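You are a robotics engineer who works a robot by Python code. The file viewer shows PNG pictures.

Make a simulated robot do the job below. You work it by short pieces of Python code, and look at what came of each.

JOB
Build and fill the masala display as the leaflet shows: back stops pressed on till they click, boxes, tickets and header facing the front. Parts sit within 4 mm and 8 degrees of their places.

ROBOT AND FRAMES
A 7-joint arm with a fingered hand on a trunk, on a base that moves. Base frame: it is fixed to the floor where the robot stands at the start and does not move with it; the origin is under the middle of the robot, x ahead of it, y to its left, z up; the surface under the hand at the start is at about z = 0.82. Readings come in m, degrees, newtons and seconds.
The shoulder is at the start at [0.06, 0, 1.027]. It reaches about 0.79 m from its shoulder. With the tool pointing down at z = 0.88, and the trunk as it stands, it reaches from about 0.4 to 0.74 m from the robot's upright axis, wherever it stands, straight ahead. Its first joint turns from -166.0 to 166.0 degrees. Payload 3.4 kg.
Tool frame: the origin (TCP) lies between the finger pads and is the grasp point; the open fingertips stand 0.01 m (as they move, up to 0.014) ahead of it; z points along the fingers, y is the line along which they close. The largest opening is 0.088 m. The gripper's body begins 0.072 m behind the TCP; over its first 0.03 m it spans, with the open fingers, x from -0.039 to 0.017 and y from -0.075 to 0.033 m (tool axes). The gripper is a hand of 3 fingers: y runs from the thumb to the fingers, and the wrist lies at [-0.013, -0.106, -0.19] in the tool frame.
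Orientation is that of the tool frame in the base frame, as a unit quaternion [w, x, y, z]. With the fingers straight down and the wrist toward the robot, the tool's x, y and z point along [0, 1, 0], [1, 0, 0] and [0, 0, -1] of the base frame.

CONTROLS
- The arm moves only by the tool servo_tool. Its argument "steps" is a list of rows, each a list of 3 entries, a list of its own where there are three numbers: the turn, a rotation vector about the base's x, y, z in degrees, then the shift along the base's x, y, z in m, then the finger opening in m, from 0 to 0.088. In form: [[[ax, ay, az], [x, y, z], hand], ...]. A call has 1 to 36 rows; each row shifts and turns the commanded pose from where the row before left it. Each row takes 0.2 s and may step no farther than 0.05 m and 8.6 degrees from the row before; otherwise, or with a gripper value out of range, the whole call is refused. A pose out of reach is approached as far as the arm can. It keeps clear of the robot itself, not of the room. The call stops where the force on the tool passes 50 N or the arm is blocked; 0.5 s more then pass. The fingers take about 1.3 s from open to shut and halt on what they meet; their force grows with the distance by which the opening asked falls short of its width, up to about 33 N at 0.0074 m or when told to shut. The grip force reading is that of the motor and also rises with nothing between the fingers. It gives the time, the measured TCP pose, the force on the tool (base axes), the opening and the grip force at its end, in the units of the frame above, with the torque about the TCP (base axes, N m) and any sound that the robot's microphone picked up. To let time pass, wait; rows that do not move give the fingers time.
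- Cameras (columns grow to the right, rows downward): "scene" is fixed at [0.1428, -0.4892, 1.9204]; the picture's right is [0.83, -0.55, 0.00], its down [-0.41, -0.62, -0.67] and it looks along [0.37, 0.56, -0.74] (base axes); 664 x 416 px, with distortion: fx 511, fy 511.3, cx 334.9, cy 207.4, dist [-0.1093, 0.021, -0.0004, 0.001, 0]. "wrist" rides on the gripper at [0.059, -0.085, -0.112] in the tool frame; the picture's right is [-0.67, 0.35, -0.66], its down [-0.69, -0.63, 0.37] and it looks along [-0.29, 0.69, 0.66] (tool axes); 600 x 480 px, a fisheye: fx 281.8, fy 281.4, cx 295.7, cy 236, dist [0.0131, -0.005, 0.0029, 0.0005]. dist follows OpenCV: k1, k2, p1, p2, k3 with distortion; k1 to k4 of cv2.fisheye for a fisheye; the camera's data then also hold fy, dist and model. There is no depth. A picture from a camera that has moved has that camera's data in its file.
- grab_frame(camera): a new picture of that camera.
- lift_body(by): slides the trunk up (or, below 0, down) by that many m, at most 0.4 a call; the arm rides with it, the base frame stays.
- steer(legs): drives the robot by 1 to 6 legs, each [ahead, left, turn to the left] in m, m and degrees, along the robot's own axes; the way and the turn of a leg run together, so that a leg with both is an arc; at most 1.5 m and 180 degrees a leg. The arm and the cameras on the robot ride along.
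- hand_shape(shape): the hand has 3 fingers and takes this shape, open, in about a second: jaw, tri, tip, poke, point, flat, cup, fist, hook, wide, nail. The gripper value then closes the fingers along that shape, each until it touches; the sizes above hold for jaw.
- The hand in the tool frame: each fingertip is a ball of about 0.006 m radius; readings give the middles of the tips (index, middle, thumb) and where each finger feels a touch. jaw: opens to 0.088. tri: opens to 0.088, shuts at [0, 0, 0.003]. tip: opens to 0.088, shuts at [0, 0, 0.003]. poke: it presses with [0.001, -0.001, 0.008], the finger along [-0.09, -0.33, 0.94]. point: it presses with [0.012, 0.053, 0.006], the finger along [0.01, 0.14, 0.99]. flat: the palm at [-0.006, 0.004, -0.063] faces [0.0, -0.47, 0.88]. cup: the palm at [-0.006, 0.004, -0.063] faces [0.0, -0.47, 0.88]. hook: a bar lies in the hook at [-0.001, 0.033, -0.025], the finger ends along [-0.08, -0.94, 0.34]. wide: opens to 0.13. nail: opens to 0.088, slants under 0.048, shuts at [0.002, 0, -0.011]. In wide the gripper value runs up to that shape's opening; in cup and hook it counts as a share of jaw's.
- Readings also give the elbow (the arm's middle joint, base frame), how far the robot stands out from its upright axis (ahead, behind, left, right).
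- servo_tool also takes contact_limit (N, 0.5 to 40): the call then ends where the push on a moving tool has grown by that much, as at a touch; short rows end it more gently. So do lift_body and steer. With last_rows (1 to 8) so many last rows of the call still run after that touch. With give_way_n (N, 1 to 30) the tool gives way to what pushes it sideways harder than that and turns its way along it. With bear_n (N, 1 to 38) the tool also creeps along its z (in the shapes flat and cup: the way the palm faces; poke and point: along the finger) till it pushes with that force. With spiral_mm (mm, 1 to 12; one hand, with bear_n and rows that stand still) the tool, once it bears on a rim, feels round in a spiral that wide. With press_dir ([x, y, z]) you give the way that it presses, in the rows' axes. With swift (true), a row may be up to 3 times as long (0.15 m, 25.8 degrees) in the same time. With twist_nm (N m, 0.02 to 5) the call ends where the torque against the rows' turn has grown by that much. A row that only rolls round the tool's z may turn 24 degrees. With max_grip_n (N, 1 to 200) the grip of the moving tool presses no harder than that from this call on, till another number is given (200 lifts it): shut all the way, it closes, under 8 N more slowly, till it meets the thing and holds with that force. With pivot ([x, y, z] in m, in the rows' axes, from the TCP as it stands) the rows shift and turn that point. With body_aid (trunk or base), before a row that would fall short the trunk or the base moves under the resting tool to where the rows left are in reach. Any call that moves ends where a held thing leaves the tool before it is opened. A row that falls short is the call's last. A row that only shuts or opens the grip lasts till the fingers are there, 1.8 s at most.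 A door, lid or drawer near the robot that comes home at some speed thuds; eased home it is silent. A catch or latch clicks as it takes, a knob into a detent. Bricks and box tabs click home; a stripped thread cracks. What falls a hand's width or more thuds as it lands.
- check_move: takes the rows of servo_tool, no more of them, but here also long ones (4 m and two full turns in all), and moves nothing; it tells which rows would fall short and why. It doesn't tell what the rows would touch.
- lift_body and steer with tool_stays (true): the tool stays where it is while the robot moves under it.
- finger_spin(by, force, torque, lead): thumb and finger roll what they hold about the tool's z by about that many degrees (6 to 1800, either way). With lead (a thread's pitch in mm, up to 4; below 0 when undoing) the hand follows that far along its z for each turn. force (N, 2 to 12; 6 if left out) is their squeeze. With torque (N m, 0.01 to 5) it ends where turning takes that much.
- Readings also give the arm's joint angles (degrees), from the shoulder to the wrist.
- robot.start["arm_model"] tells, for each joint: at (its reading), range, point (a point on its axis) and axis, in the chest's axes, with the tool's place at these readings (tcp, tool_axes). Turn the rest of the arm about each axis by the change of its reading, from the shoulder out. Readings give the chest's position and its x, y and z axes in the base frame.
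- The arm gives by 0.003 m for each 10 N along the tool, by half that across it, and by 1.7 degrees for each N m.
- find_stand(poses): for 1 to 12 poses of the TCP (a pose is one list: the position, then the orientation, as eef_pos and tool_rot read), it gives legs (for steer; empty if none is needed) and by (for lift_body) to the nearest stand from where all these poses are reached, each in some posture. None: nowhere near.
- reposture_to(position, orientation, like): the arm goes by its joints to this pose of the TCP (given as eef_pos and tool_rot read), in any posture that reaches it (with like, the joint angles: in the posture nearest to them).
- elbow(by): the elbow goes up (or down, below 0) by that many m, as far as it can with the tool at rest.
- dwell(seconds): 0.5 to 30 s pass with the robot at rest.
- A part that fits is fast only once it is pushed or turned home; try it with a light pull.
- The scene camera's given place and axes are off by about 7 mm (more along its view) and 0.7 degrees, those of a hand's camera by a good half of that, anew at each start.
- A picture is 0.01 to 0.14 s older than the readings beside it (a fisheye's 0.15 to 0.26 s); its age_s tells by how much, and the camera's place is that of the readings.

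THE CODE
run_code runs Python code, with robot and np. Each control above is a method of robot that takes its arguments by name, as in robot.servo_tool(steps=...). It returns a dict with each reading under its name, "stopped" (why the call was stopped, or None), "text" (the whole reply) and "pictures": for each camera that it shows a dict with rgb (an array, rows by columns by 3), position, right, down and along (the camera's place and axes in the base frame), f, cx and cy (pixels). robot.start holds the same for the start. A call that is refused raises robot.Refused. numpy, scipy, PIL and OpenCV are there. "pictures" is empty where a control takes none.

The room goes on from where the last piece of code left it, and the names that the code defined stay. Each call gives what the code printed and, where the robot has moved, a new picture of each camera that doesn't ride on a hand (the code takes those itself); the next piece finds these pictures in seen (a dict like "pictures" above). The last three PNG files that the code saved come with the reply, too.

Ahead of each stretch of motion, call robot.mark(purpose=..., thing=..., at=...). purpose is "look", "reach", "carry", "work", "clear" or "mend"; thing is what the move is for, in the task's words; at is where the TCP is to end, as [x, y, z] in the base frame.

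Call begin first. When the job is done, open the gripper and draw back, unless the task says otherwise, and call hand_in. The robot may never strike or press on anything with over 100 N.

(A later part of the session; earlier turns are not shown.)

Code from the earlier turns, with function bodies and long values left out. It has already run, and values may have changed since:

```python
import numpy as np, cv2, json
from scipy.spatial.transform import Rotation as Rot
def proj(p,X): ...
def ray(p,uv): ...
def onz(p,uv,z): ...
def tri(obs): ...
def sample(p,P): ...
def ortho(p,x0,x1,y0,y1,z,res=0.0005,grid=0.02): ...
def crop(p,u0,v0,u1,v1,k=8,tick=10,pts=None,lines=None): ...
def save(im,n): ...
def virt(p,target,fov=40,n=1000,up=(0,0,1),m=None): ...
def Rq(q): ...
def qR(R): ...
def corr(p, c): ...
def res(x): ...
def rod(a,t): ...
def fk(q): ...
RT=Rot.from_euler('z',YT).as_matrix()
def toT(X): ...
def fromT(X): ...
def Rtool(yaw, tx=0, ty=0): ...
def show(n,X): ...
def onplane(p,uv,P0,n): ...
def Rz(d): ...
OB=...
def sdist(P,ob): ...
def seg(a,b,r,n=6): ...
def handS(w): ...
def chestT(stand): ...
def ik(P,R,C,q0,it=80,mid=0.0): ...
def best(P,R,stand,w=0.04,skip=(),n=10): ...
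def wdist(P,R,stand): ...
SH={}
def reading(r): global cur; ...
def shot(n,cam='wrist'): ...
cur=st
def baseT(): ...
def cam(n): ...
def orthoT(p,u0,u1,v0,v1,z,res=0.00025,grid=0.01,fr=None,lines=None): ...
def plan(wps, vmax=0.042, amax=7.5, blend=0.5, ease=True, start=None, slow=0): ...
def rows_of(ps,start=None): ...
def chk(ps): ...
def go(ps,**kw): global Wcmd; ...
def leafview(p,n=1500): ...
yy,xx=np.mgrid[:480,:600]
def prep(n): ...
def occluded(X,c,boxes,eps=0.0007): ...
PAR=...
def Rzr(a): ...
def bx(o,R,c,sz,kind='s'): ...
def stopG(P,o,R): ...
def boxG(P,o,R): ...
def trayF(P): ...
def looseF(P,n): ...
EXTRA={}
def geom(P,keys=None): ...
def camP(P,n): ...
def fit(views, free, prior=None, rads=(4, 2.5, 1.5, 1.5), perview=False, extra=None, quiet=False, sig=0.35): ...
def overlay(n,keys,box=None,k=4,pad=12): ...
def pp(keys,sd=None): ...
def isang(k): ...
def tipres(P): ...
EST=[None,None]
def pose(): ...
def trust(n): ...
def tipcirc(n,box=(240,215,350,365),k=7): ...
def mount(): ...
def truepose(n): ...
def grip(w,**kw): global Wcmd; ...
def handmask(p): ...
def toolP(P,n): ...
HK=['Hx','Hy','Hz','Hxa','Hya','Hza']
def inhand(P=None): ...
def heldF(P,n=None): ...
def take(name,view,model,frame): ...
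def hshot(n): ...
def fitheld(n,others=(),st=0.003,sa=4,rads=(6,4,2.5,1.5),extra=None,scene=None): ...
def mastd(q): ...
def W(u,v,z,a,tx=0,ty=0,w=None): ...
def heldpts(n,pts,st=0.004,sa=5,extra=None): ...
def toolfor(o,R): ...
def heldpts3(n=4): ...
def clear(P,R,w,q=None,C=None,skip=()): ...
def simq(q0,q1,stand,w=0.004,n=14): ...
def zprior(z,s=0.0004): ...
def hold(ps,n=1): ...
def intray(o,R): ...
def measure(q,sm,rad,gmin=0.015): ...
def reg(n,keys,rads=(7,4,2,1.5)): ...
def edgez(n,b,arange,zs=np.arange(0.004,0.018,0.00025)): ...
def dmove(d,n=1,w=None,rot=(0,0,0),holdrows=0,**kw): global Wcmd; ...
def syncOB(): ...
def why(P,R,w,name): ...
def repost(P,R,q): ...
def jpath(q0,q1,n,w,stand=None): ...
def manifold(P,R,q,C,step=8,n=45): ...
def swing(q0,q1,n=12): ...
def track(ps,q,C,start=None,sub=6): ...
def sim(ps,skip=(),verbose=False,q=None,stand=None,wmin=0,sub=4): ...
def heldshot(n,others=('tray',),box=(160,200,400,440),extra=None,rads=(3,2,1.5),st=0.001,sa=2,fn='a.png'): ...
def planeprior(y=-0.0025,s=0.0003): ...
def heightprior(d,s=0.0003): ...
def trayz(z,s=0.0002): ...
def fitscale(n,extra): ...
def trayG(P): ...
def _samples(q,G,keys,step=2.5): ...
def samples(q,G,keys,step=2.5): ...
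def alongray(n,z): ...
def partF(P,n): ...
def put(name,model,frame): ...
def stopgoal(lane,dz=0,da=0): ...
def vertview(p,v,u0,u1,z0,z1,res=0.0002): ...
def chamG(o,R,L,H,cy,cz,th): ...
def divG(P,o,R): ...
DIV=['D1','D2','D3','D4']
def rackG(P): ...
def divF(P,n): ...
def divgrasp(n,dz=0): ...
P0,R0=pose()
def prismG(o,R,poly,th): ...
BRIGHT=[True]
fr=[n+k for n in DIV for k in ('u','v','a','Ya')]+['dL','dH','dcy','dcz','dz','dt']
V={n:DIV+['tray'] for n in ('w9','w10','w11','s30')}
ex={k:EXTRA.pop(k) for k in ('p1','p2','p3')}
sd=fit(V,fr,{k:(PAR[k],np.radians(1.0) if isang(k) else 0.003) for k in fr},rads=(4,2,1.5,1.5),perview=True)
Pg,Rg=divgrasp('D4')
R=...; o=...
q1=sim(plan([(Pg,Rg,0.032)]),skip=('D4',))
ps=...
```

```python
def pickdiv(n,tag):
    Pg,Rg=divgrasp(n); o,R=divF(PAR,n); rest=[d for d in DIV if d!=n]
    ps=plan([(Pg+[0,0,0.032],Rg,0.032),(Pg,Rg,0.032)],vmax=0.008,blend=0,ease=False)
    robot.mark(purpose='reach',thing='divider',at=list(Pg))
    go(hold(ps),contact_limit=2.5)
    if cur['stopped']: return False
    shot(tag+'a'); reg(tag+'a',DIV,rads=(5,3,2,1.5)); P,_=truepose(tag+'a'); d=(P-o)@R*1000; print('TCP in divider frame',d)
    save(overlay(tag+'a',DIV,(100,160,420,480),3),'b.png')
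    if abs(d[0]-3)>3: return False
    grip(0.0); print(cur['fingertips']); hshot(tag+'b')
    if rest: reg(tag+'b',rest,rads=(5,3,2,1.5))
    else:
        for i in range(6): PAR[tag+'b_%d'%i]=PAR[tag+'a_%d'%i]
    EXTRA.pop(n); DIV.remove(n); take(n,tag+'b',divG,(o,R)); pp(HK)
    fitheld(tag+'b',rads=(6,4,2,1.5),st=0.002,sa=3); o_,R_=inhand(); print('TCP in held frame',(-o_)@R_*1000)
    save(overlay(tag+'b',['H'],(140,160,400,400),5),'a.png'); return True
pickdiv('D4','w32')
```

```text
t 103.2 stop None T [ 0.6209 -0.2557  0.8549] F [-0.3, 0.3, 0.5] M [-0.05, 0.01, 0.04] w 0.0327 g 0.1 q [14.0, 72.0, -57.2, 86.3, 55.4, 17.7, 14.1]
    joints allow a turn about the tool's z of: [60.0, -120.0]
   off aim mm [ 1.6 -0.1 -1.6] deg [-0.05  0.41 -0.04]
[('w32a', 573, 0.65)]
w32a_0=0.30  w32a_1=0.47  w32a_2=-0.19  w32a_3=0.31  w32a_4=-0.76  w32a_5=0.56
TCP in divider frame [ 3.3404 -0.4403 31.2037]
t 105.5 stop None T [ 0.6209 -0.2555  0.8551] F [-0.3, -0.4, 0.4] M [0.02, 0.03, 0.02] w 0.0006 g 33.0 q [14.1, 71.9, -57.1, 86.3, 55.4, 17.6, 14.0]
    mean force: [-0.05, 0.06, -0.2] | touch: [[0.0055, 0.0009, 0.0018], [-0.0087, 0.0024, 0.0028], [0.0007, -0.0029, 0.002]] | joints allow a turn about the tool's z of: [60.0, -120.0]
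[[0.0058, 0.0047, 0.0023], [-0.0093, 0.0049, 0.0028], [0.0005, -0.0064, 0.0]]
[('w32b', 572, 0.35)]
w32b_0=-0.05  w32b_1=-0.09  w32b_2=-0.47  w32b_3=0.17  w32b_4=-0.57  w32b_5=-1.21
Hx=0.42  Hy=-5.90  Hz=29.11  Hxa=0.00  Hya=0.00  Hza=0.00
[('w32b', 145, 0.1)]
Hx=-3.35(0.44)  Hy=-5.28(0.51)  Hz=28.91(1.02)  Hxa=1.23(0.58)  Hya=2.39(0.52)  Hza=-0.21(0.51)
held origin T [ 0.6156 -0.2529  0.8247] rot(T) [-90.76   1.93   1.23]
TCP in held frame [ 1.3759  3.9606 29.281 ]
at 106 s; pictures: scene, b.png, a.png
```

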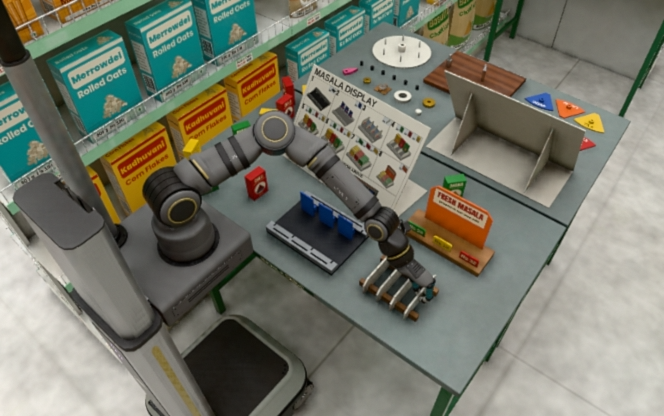

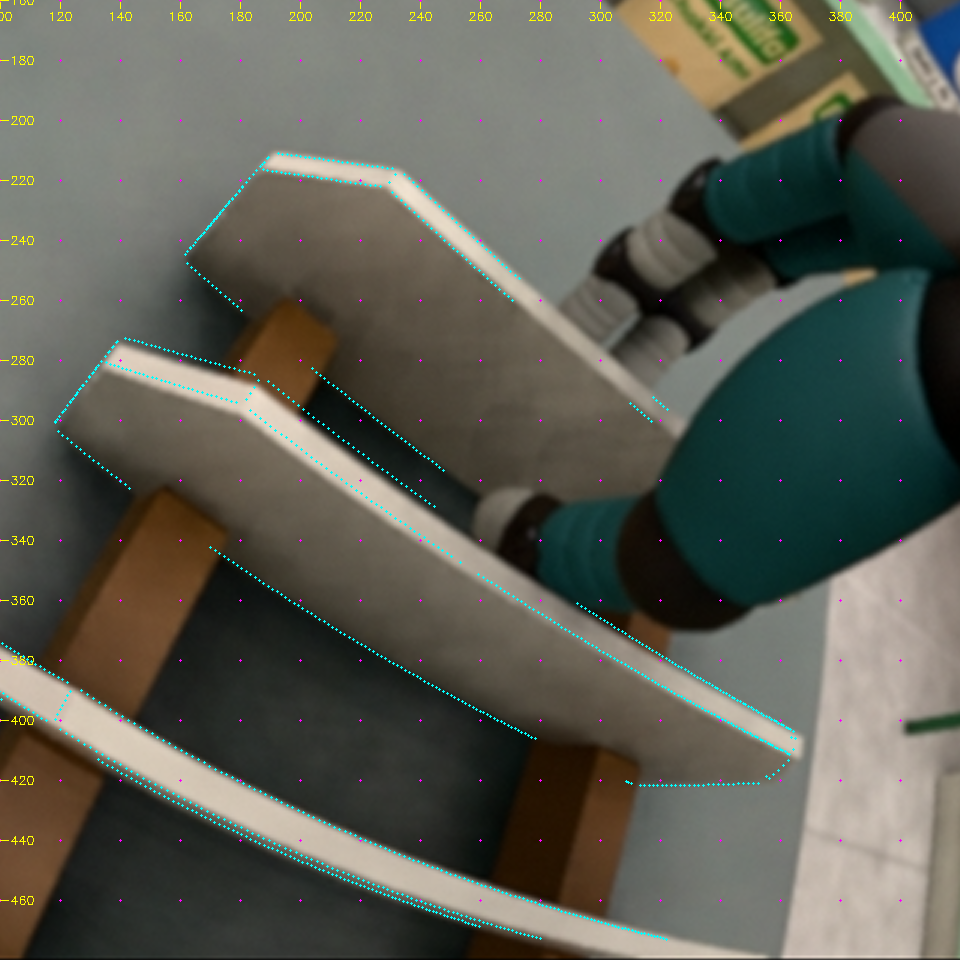

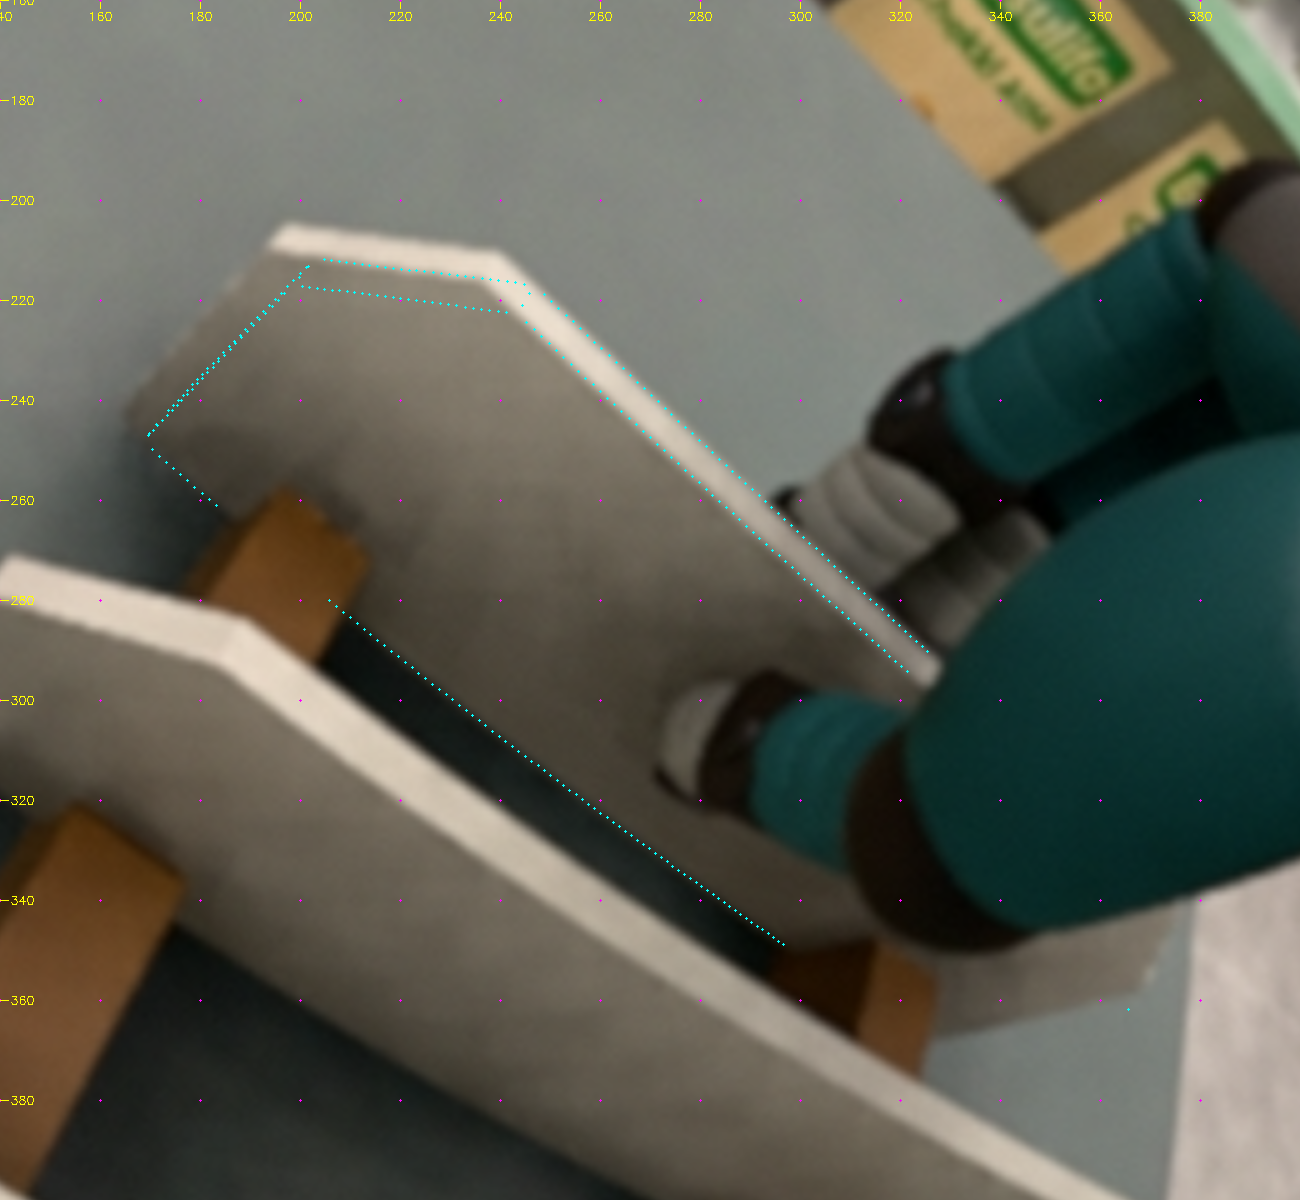

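```python
def prismG(o,R,poly,th):
    g=[]; poly=np.array(poly); cen=poly.mean(0)
    for a,b in zip(poly,np.roll(poly,-1,0)):
        d=b-a; L=np.linalg.norm(d); d=d/L; nrm=np.array([d[1],-d[0]]); m=(a+b)/2
        if nrm@(m-cen)<0: nrm=-nrm; d=-d
        ey=np.r_[0,d]; ez=np.r_[0,nrm]; Rl=np.stack([np.cross(ey,ez),ey,ez],1)
        g.append((o+R@np.r_[0,m-nrm*0.0001],R@Rl,np.array([th/2,L/2,0.0001]),'p',1 if (nrm[1]>0.5 and BRIGHT[0] and d[0]*0==0 and (nrm[0]>-0.1)) else 0))
        g.append((o+R@np.r_[0,m-nrm*0.006],R@Rl,np.array([th/2,L/2,0.006]),'o'))
    return g
_handmask=handmask
def handmask(p):
    if not p.get('held'): return _handmask(p)
    k=min(max(p['r']['width'],0)/0.03,1.5); m=np.zeros((480,600),np.uint8); m[np.hypot(xx-296,yy-236)>312]=1
    pts=[(600,232),(555,245),(528,268),(470,218),(420,192),(395,190),(395,243),(372,249),(343,268),(318,297+10*k),(295-12*k,291+22*k),(269-12*k,297+22*k),(267-14*k,321+26*k),(290-8*k,328+32*k),(306-4*k,339+24*k),(316-2*k,352+18*k),(338,355+17*k),(421,329+8*k),(438,380),(470,410),(470,480),(600,480)]
    cv2.fillPoly(m,[np.int32(pts)],1); return m
del SH['w32b']['lin']
dl,dh,dt_=PAR['dL']/2,PAR['dH'],PAR['dt']/2
heldpts('w32b',[((-dt_,dl,0),(164.5,243)),((-dt_,dl,dh-PAR['dcz']),(193.5,209.5)),((-dt_,dl-PAR['dcy'],dh),(238,216.5)),((-dt_,-dl,dh-PAR['dcz']),(368,358))],st=0.003,sa=3)
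fitheld('w32b',rads=(2,1.5,1.5),st=0.002,sa=3); o_,R_=inhand(); print('TCP in held frame',(-o_)@R_*1000)
save(overlay('w32b',['H'],(140,160,400,400),5),'b.png')
def divgoal(k,dz=0,pitch=0):
    o,R=trayF(PAR); return o+R@np.array([0,k*PAR['pitch'],PAR['Tf']+dz]),R@Rzr(-np.pi/2)@Rot.from_euler('x',pitch,degrees=True).as_matrix()
trust('w32b'); P0,R0=pose()
Ph,Rh=toolfor(*divgoal(-1.5,0.06)); Pq,Rq_=toolfor(*divgoal(-1.5,0.026))
ps1=plan([(P0+[0,0,0.024],R0,0.0)],vmax=0.008,ease=False)
ps2=hold(plan([(P0+[0,0,0.07],R0,0.0),(Ph+fromT([0,-0.03,0.005]),Rh,0.0),(Pq+[0,0,0.012],Rq_,0.0),(Pq,Rq_,0.0)],start=ps1[-1][:2],slow=1,vmax=0.035)); sim(ps1+ps2)
```

```text
Hx=0.22  Hy=-4.92  Hz=27.79  Hxa=1.11  Hya=1.75  Hza=-0.13
[-0.  -0.3  0.   0.9  0.1 -0.6 -0.   0.1]
[('w32b', 215, 0.12)]
Hx=0.87(0.22)  Hy=-5.66(0.22)  Hz=28.45(0.41)  Hxa=1.06(0.27)  Hya=2.20(0.26)  Hza=-0.42(0.22)
held origin T [ 0.6198 -0.2527  0.8251] rot(T) [-90.98   1.75   1.06]
TCP in held frame [ 1.6672 -0.3658 28.9702]
sim rows 17 err 0.0002 q [-42.  68. -72. 128.  54.  21.  35.] mast 0.114 lim j4 19 dq 8 min|q6| 18 min|q2| 60 clear [(0.009, 'H-railB'), (0.009, 'H-railF'), (0.01, 'H-p1'), (0.01, 'H-table')]
at 106 s; pictures: b.png
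```

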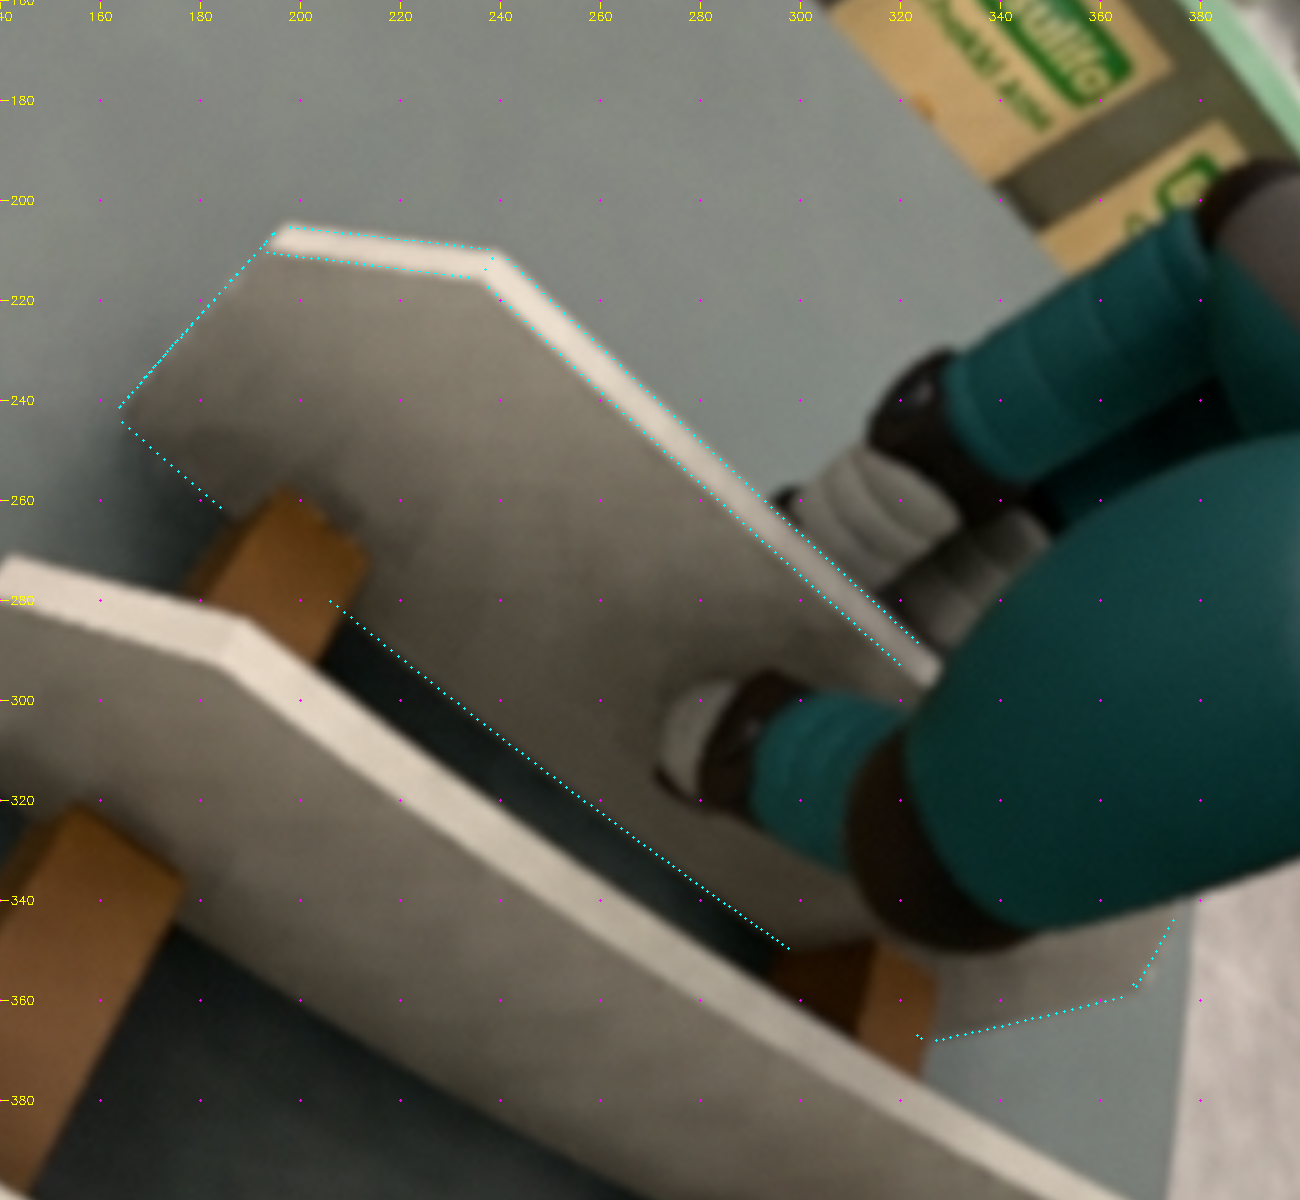

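```python
def divrep():
    o,R=heldF(PAR); to,tR=trayF(PAR); out=[]
    for s in (1,-1): out.append((o+R@np.array([0,s*PAR['dL']/2,0])-to)@tR*1000)
    print('back end',np.round(out[0],1),'front end',np.round(out[1],1),'lean',round(float(np.degrees(np.arcsin((tR.T@R)[1,2]))),2)); return np.array(out)
def divshot(n,rads=(5,3,2,1.5),others=('tray',)):
    hshot(n); reg(n,list(others)); fitheld(n,rads=rads,st=0.003,sa=4); trust(n); e=divrep()
    save(overlay(n,['H']+list(others),(110,160,410,440),4),'a.png'); return e
robot.mark(purpose='carry',thing='divider',at=list(toolfor(*divgoal(-1.5))[0]))
go(ps1,contact_limit=5)
if not cur['stopped']:
    ps2=hold(plan([(P0+[0,0,0.07],R0,0.0),(Ph+fromT([0,-0.03,0.005]),Rh,0.0),(Pq+[0,0,0.012],Rq_,0.0),(Pq,Rq_,0.0)],slow=1,vmax=0.035))
    go(ps2); divshot('w33'); shot('s33','scene'); save(overlay('s33',['H','tray'],(315,200,385,280),14),'b.png')
```

```text
t 107.0 stop None T [ 0.6208 -0.2555  0.8797] F [0.5, -0.2, 0.6] M [0.02, 0.01, 0.0] w 0.0006 g 33.3 q [12.8, 69.2, -59.3, 87.6, 53.9, 19.8, 14.0]
    touch: [[0.0049, 0.0008, 0.0021], [-0.009, 0.0011, 0.0017], [0.0004, -0.0029, 0.0027]] | joints allow a turn about the tool's z of: [60.0, -120.0]
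   off aim mm [ 1.9 -0.2  1.7] deg [0.03 0.07 0.47]
t 110.1 stop None T [ 0.6288 -0.0241  0.8853] F [0.2, -0.6, -0.5] M [0.0, -0.03, 0.0] w 0.0005 g 33.4 q [-41.8, 68.2, -71.3, 127.4, 54.1, 20.8, 35.6]
    touch: [[0.0049, 0.0012, 0.0022], [-0.0087, 0.0009, 0.0022], [0.001, -0.0026, 0.0014]] | joints allow a turn about the tool's z of: [160.0, -360.0]
   off aim mm [-1.   0.  -0.3] deg [ 0.04 -0.3  -0.21]
[('w33', 544, 0.3)]
w33_0=0.09  w33_1=-0.13  w33_2=0.09  w33_3=1.68  w33_4=0.19  w33_5=-0.01
[('w33', 233, 0.18)]
Hx=1.53(0.21)  Hy=-6.10(0.22)  Hz=28.01(0.36)  Hxa=1.41(0.26)  Hya=2.05(0.25)  Hza=-1.88(0.21)
held origin T [ 0.6303 -0.0209  0.8566] rot(T) [-91.76  -0.12   0.96]
back end [ 67.3 -99.2  36.8] front end [-66.9 -95.   34.6] lean 0.15
at 110 s; pictures: scene, a.png, b.png
```

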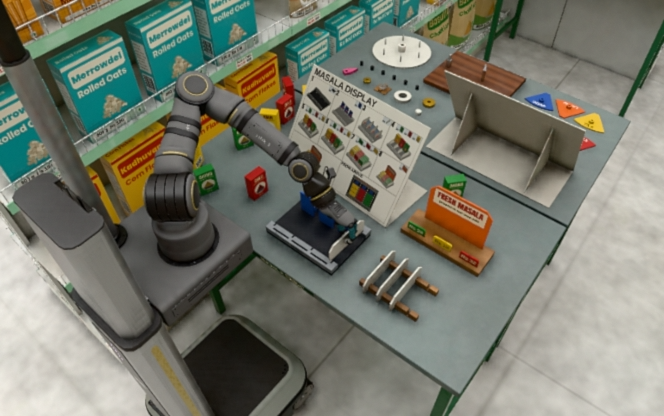

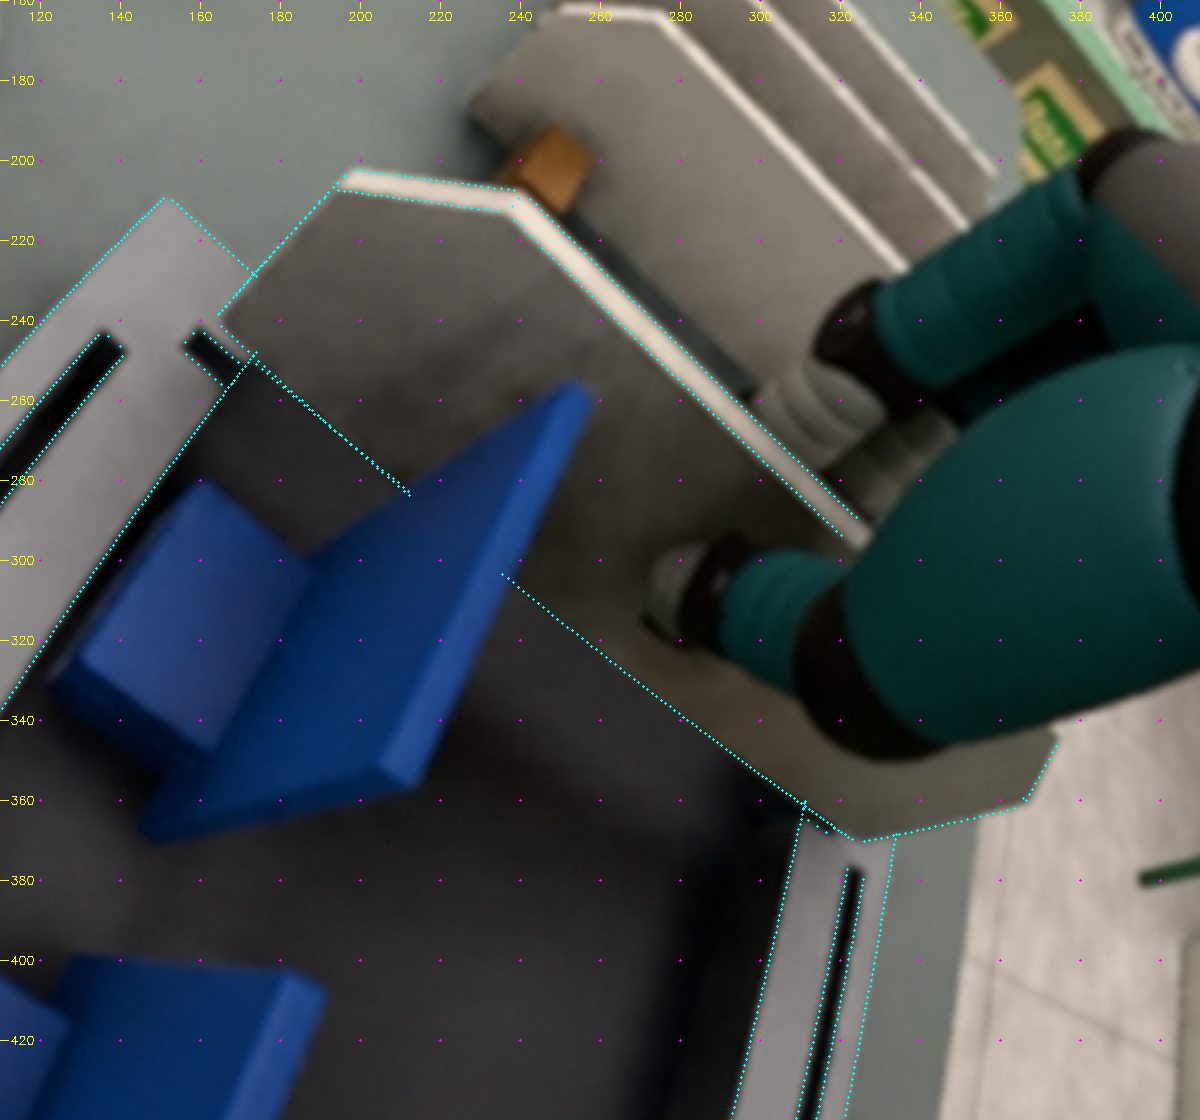

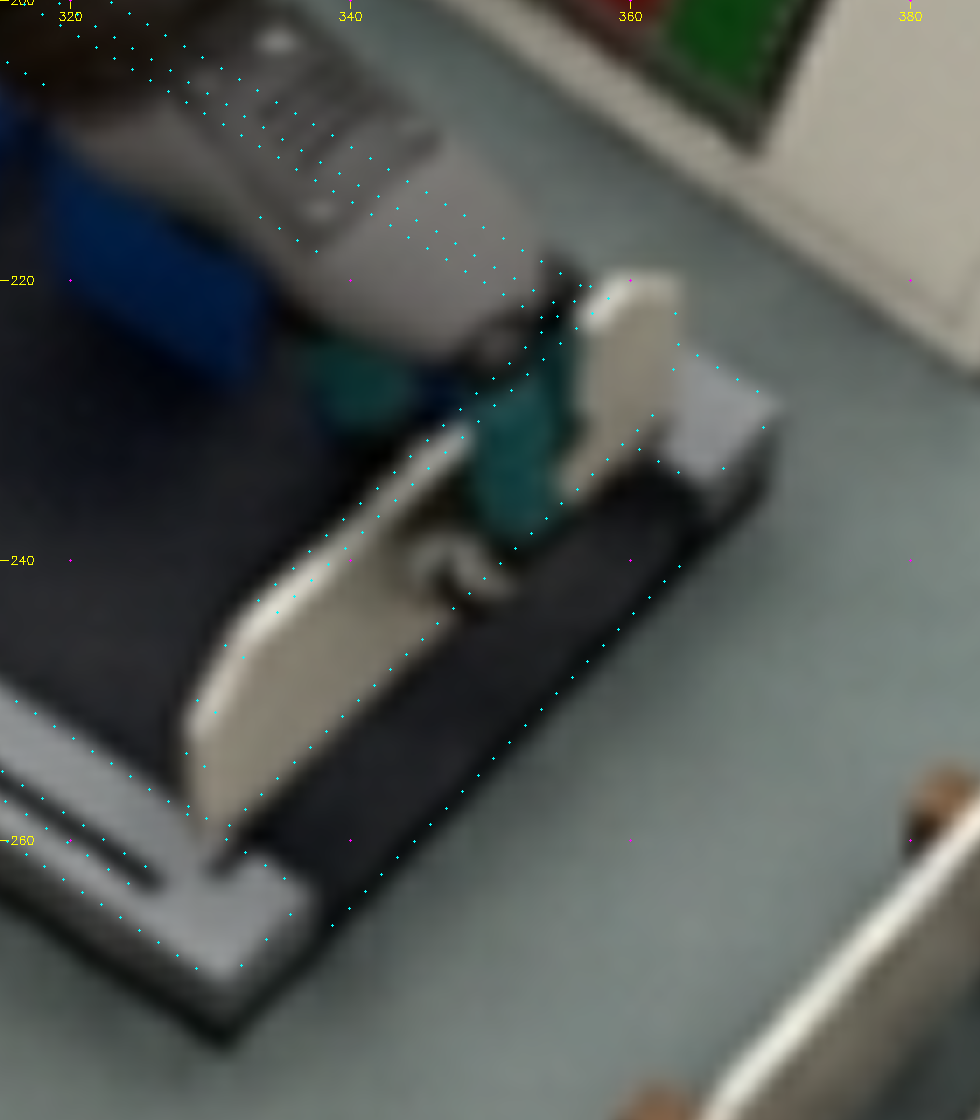

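```python
print(pose())
print(cur.keys())
```

```text
(array([0.606 , 0.1698, 0.8852]), array([[ 0.9688,  0.2466,  0.0238],
       [ 0.2475, -0.9594, -0.135 ],
       [-0.0105,  0.1366, -0.9906]]))
dict_keys(['stopped', 'text', 'time_s', 'eef_pos', 'tool_rot', 'contact_force', 'moment', 'width', 'grasp_force', 'shape', 'fingertips', 'touch', 'joint angles', 'elbow', "joints allow a turn about the tool's z of", 'trunk travel left (down, up)', 'robot x, y, heading', 'stands out', 'chest position', 'chest axes', 'pictures'])
at 110 s; pictures: none, as the robot has not moved
```

```python
P,R=toolfor(*divgoal(-1.5,0.020))
ps=plan([(P,R,0.0)],vmax=0.004,amax=1.5,blend=0,ease=False)
sim(ps)
robot.mark(purpose='carry',thing='divider',at=list(toolfor(*divgoal(-1.5))[0]))
go(hold(ps,2),contact_limit=2.0)
e=divshot('w34')
```

```text
sim rows 2 err 0.0001 q [-41.  67. -70. 128.  54.  18.  33.] mast 0.114 lim j4 19 dq 1 min|q6| 18 min|q2| 67 clear [(0.003, 'H-railB'), (0.003, 'H-railF'), (0.01, 'H-p1'), (0.02, 'H-tray')]
t 111.0 stop None T [ 0.6291 -0.0258  0.8787] F [-0.9, 0.2, -0.8] M [0.03, 0.0, -0.01] w 0.0005 g 32.9 q [-40.4, 67.5, -69.6, 127.2, 54.1, 18.4, 33.3]
    mean force: [-0.54, -0.14, -0.19] | touch: [[0.0055, 0.001, 0.0019], [-0.0093, -0.0008, 0.002], [0.0015, -0.0033, 0.0023]] | joints allow a turn about the tool's z of: [160.0, -70.0]
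   off aim mm [-0.2 -1.1 -0.5] deg [-0.37  0.56  0.47]
[('w34', 523, 0.31)]
w34_0=0.08  w34_1=-0.18  w34_2=0.12  w34_3=1.18  w34_4=-0.19  w34_5=-0.93
[('w34', 243, 0.19)]
Hx=1.77(0.17)  Hy=-6.09(0.23)  Hz=28.03(0.34)  Hxa=1.10(0.24)  Hya=1.88(0.24)  Hza=-6.29(0.23)
held origin T [ 0.6306 -0.0231  0.851 ] rot(T) [-93.95  -0.7   -0.42]
back end [  67.5 -104.    29.6] front end [-66.4 -94.7  30.6] lean 0.66
at 111 s; pictures: scene, a.png
```

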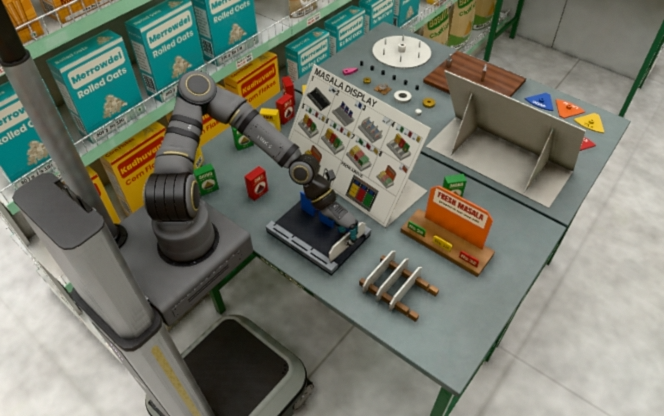

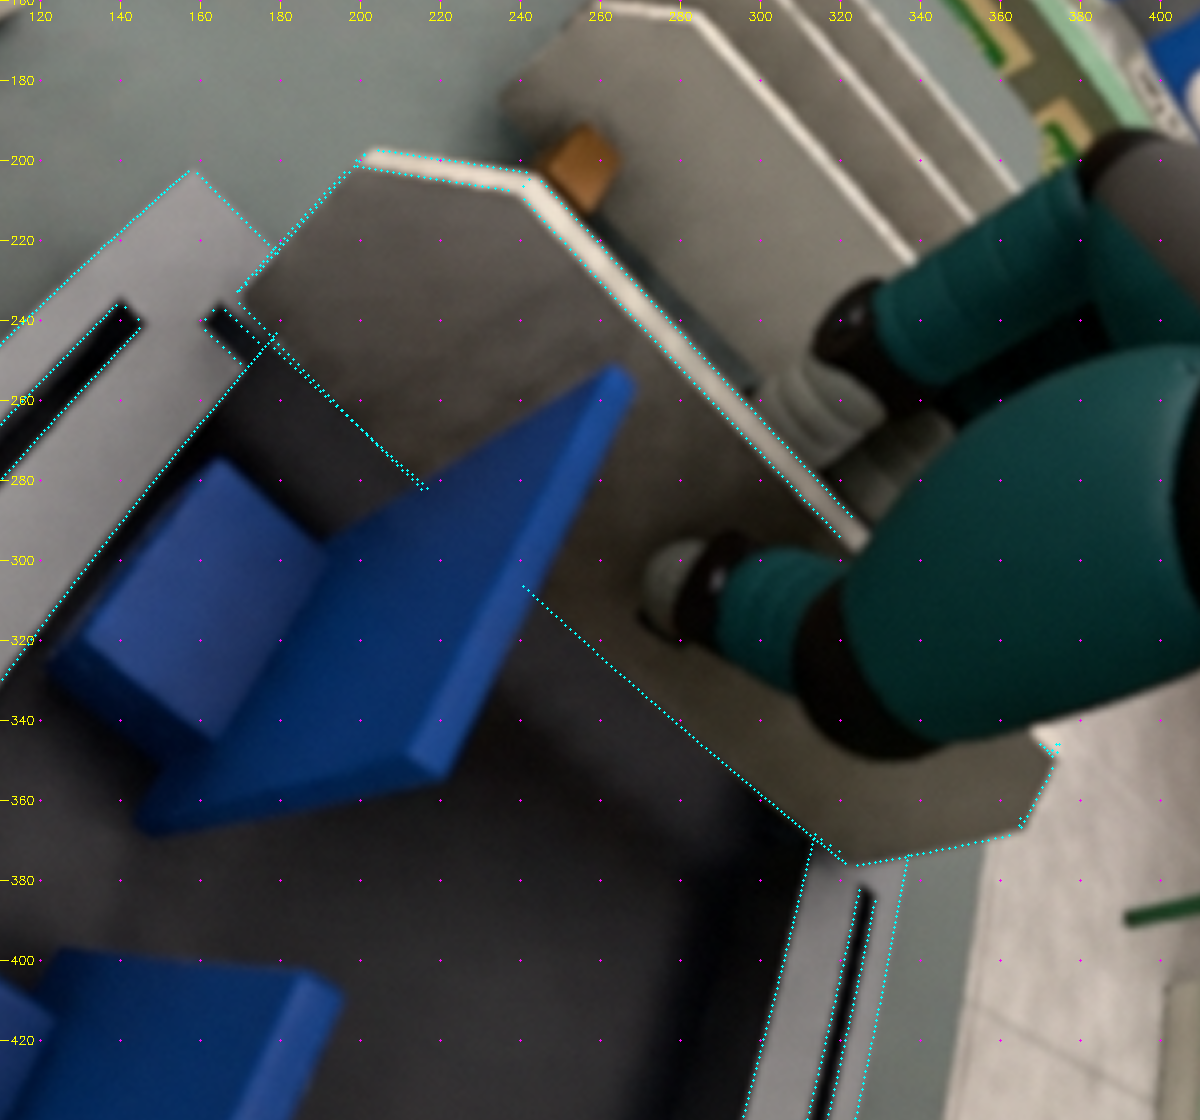

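```python
for n in list(SH)[-8:]:
    r=SH[n]['r']
    ft=np.array(r['fingertips'])*1000
    print(n,r['time_s'],'w',r['width'],'g',r['grasp_force'],np.round(ft,1).tolist(),'yaw',round(float(np.degrees(np.arctan2(ft[0,1]-ft[1,1],ft[0,0]-ft[1,0]))),1), r['touch'])
o_,R_=inhand(); print(np.round(R_,3), np.round(o_*1000,1))
print(cur['text'])
```

```text
s30 94.9 w 0.0 g 32.9 [[4.5, 2.4, 2.6], [-10.8, 5.2, 1.9], [-0.3, -8.1, 2.2]] yaw -10.4 [[0.0037, -0.0007, 0.0026], [-0.0111, 0.0025, 0.002], [-0.0019, -0.0032, 0.002]]
Traceback (most recent call last):
  File "code80", line 4, in <module>
    print(n,r['time_s'],'w',r['width'],'g',r['grasp_force'],np.round(ft,1).tolist(),'yaw',round(float(np.degrees(np.arctan2(ft[0,1]-ft[1,1],ft[0,0]-ft[1,0]))),1), r['touch'])
                                                                                                                                                                   ~^^^^^^^^^
KeyError: 'touch'
at 111 s; pictures: none, as the robot has not moved
```

```python
for n in list(SH)[-10:]:
    r=SH[n]['r']
    ft=np.array(r['fingertips'])*1000
    print(n,r['time_s'],'w',r['width'],'g',r['grasp_force'],np.round(ft,1).tolist(),'yaw',round(float(np.degrees(np.arctan2(ft[0,1]-ft[1,1],ft[0,0]-ft[1,0]))),1), r.get('touch'))
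o_,R_=inhand(); print(np.round(R_,3), np.round(o_*1000,1))
print(cur['text'])
```

```text
w29 89.9 w 0.0 g 32.9 [[4.5, 2.1, 3.1], [-10.8, 5.2, 1.9], [-1.3, -7.7, 2.1]] yaw -11.5 [[0.0048, 0.0004, 0.0028], [-0.0112, 0.0019, 0.0018], [-0.0003, -0.0038, 0.0027]]
w30 92.7 w 0.0 g 32.9 [[4.5, 2.4, 2.6], [-10.8, 5.2, 1.9], [-1.3, -7.7, 2.1]] yaw -10.4 [[0.0039, 0.0001, 0.0028], [-0.0113, 0.002, 0.0013], [-0.0012, -0.0046, 0.0018]]
s30 94.9 w 0.0 g 32.9 [[4.5, 2.4, 2.6], [-10.8, 5.2, 1.9], [-0.3, -8.1, 2.2]] yaw -10.4 [[0.0037, -0.0007, 0.0026], [-0.0111, 0.0025, 0.002], [-0.0019, -0.0032, 0.002]]
w31 100.8 w 0.0327 g 0.0 [[5.2, 22.2, 3.3], [-8.7, 21.9, 2.6], [-0.1, -23.0, 2.1]] yaw 1.2 None
s31 100.8 w 0.0327 g 0.0 [[5.2, 22.2, 3.3], [-8.7, 21.9, 2.6], [-0.1, -23.0, 2.1]] yaw 1.2 None
w32a 103.2 w 0.0327 g 0.1 [[5.2, 22.2, 3.3], [-8.7, 21.9, 2.6], [-0.1, -23.0, 2.1]] yaw 1.2 None
w32b 105.5 w 0.0006 g 33.0 [[5.8, 4.7, 2.3], [-9.3, 4.9, 2.8], [0.5, -6.4, 0.0]] yaw -0.8 [[0.0055, 0.0009, 0.0018], [-0.0087, 0.0024, 0.0028], [0.0007, -0.0029, 0.002]]
w33 110.1 w 0.0005 g 33.4 [[5.3, 4.0, 3.4], [-9.4, 4.3, 3.6], [0.5, -6.2, 0.9]] yaw -1.2 [[0.0049, 0.0012, 0.0022], [-0.0087, 0.0009, 0.0022], [0.001, -0.0026, 0.0014]]
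s33 110.1 w 0.0005 g 33.4 [[5.3, 4.0, 3.4], [-9.4, 4.3, 3.6], [0.5, -6.2, 0.9]] yaw -1.2 [[0.0049, 0.0012, 0.0022], [-0.0087, 0.0009, 0.0022], [0.001, -0.0026, 0.0014]]
w34 111.0 w 0.0005 g 32.9 [[5.3, 4.0, 3.4], [-9.4, 4.3, 3.6], [0.5, -6.2, 0.9]] yaw -1.2 [[0.0055, 0.001, 0.0019], [-0.0093, -0.0008, 0.002], [0.0015, -0.0033, 0.0023]]
[[-0.048  0.999 -0.023]
 [ 0.99   0.051  0.131]
 [ 0.132 -0.017 -0.991]] [ 1.8 -6.1 28. ]
time_s: 111.0
eef_pos: [0.607, 0.1672, 0.8787]
tool_rot: [0.073, 0.987, 0.145, -0.008]
contact_force: [-0.9, 0.2, -0.8]
mean force: [-0.54, -0.14, -0.19]
moment: [0.03, 0.0, -0.01]
width: 0.0005
grasp_force: 32.9
shape: jaw
fingertips: [[0.0053, 0.004, 0.0034], [-0.0094, 0.0043, 0.0036], [0.0005, -0.0062, 0.0009]]
touch: [[0.0055, 0.001, 0.0019], [-0.0093, -0.0008, 0.002], [0.0015, -0.0033, 0.0023]]
joint angles: [-40.4, 67.5, -69.6, 127.2, 54.1, 18.4, 33.3]
elbow: [0.4083, 0.5217, 1.2022]
joints allow a turn about the tool's z of: [160.0, -70.0]
trunk travel left (down, up): [-0.584, 0.006]
robot x, y, heading: [0.1995, 0.3114, 17.7]
stands out: [0.432, 0.271, 0.267, 0.296]
chest position: [0.196, 0.3109, 1.1109]
chest axes: [[0.9531, 0.3027, 0.0002], [-0.3027, 0.9531, -0.0006], [-0.0004, 0.0005, 1.0]]
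at 111 s; pictures: none, as the robot has not moved
```

```python
ims=[crop(SH[n],140,180,390,400,3,20) for n in ('w32b','w33','w34')]
save(np.concatenate(ims[:2],1),'a.png'); save(np.concatenate(ims[1:],1),'b.png')
```

```text
at 111 s; pictures: a.png, b.png
```

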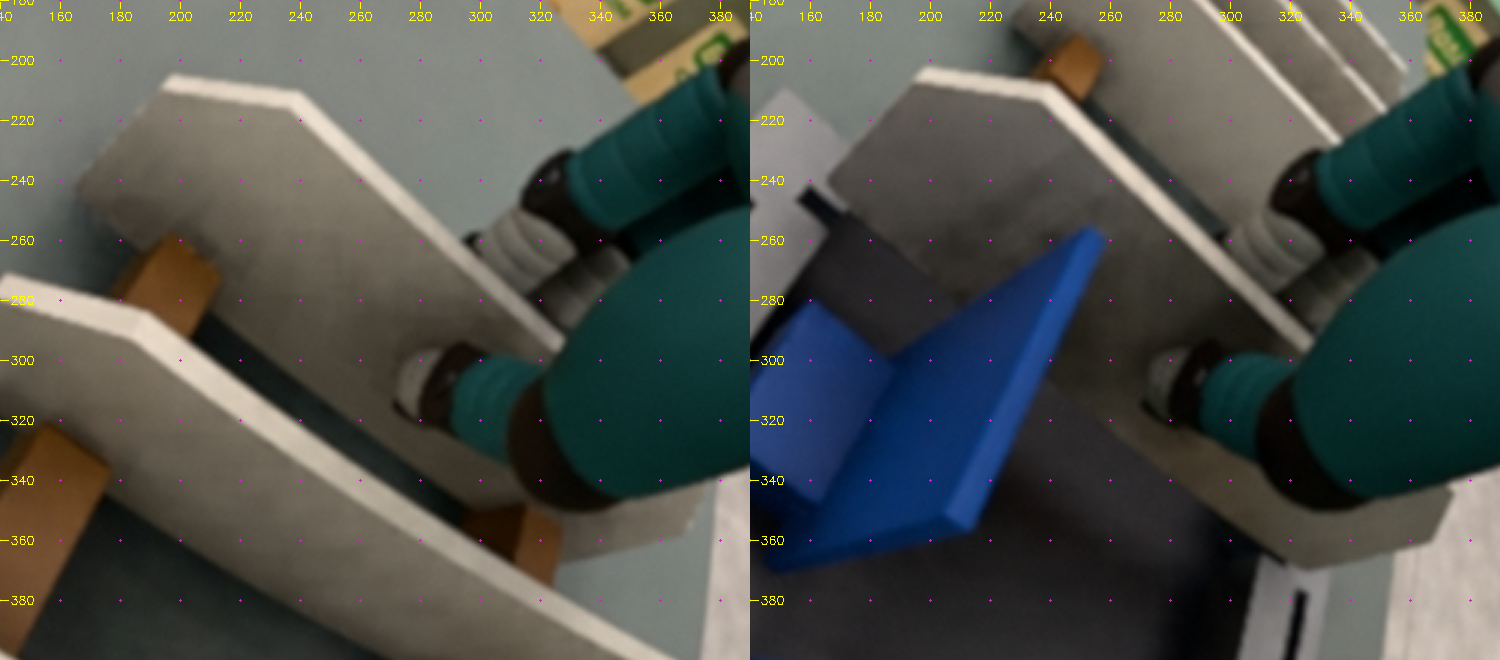

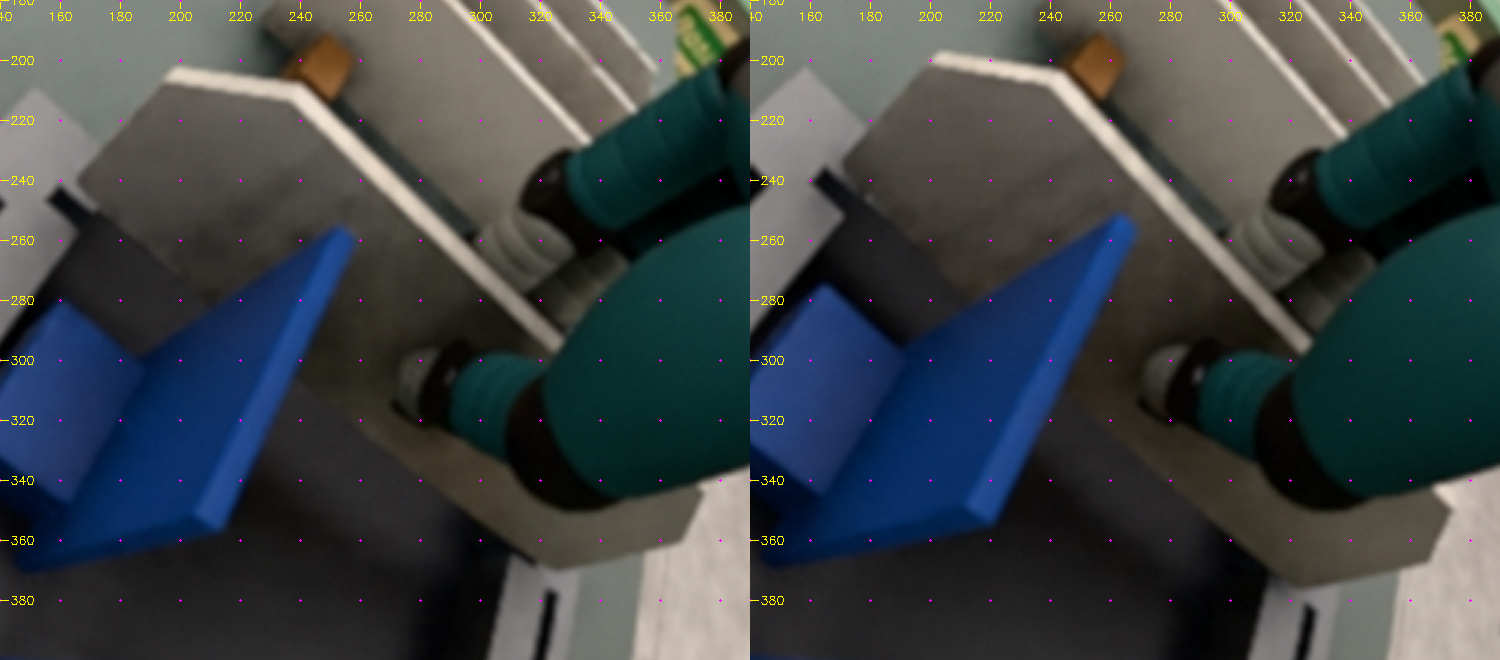

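```python
r=dmove([0,0,0],n=3,max_grip_n=12)
print(cur['fingertips'])
e=divshot('w35')
r=dmove([0,0,0],n=2)
print(cur['fingertips'])
e=divshot('w36')
```

```text
t 112.2 stop None T [ 0.629  -0.0259  0.8788] F [-1.2, 0.2, -0.2] M [-0.01, -0.02, 0.01] w 0.0014 g 12.9 q [-40.4, 67.5, -69.6, 127.2, 54.1, 18.4, 33.3]
    mean force: [0.12, 0.06, -0.28] | touch: [[0.0058, 0.0011, 0.0035], [-0.0081, -0.0011, 0.0021], [0.0006, -0.0033, 0.0014]] | joints allow a turn about the tool's z of: [160.0, -70.0]
[[0.0053, 0.004, 0.0034], [-0.0092, 0.0027, 0.0017], [0.0018, -0.0078, 0.0024]]
[('w35', 535, 0.29)]
w35_0=0.17  w35_1=-0.13  w35_2=0.12  w35_3=1.00  w35_4=-0.15  w35_5=-1.05
[('w35', 182, 0.17)]
Hx=1.41(0.26)  Hy=-6.28(0.55)  Hz=27.66(0.52)  Hxa=2.59(0.56)  Hya=-1.76(0.28)  Hza=-11.00(0.64)
held origin T [ 0.6301 -0.0228  0.8512] rot(T) [-98.66  -4.15   1.53]
back end [  66.4 -109.    32.2] front end [-66.4 -89.   28.6] lean 4.33
t 112.7 stop None T [ 0.629  -0.0259  0.8788] F [0.0, 0.4, -0.6] M [0.03, -0.01, 0.04] w 0.0017 g 11.7 q [-40.4, 67.5, -69.6, 127.2, 54.1, 18.4, 33.3]
    mean force: [-0.09, 0.01, -0.23] | touch: [[0.0062, 0.0012, 0.0032], [-0.0082, -0.0013, 0.0022], [0.0014, -0.0035, 0.0015]] | joints allow a turn about the tool's z of: [160.0, -70.0]
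[[0.0061, 0.0053, 0.003], [-0.0092, 0.0027, 0.0017], [0.0014, -0.0067, 0.0021]]
[('w36', 534, 0.29)]
w36_0=0.17  w36_1=-0.14  w36_2=0.13  w36_3=1.02  w36_4=-0.16  w36_5=-1.08
[('w36', 234, 0.17)]
Hx=1.21(0.10)  Hy=-4.21(0.17)  Hz=29.30(0.31)  Hxa=0.34(0.22)  Hya=-1.80(0.22)  Hza=-12.41(0.20)
held origin T [ 0.6298 -0.0251  0.8499] rot(T) [-100.04   -4.42   -0.61]
back end [  65.8 -113.1   28.3] front end [-66.4 -89.5  29.7] lean 4.25
at 113 s; pictures: scene, a.png
```

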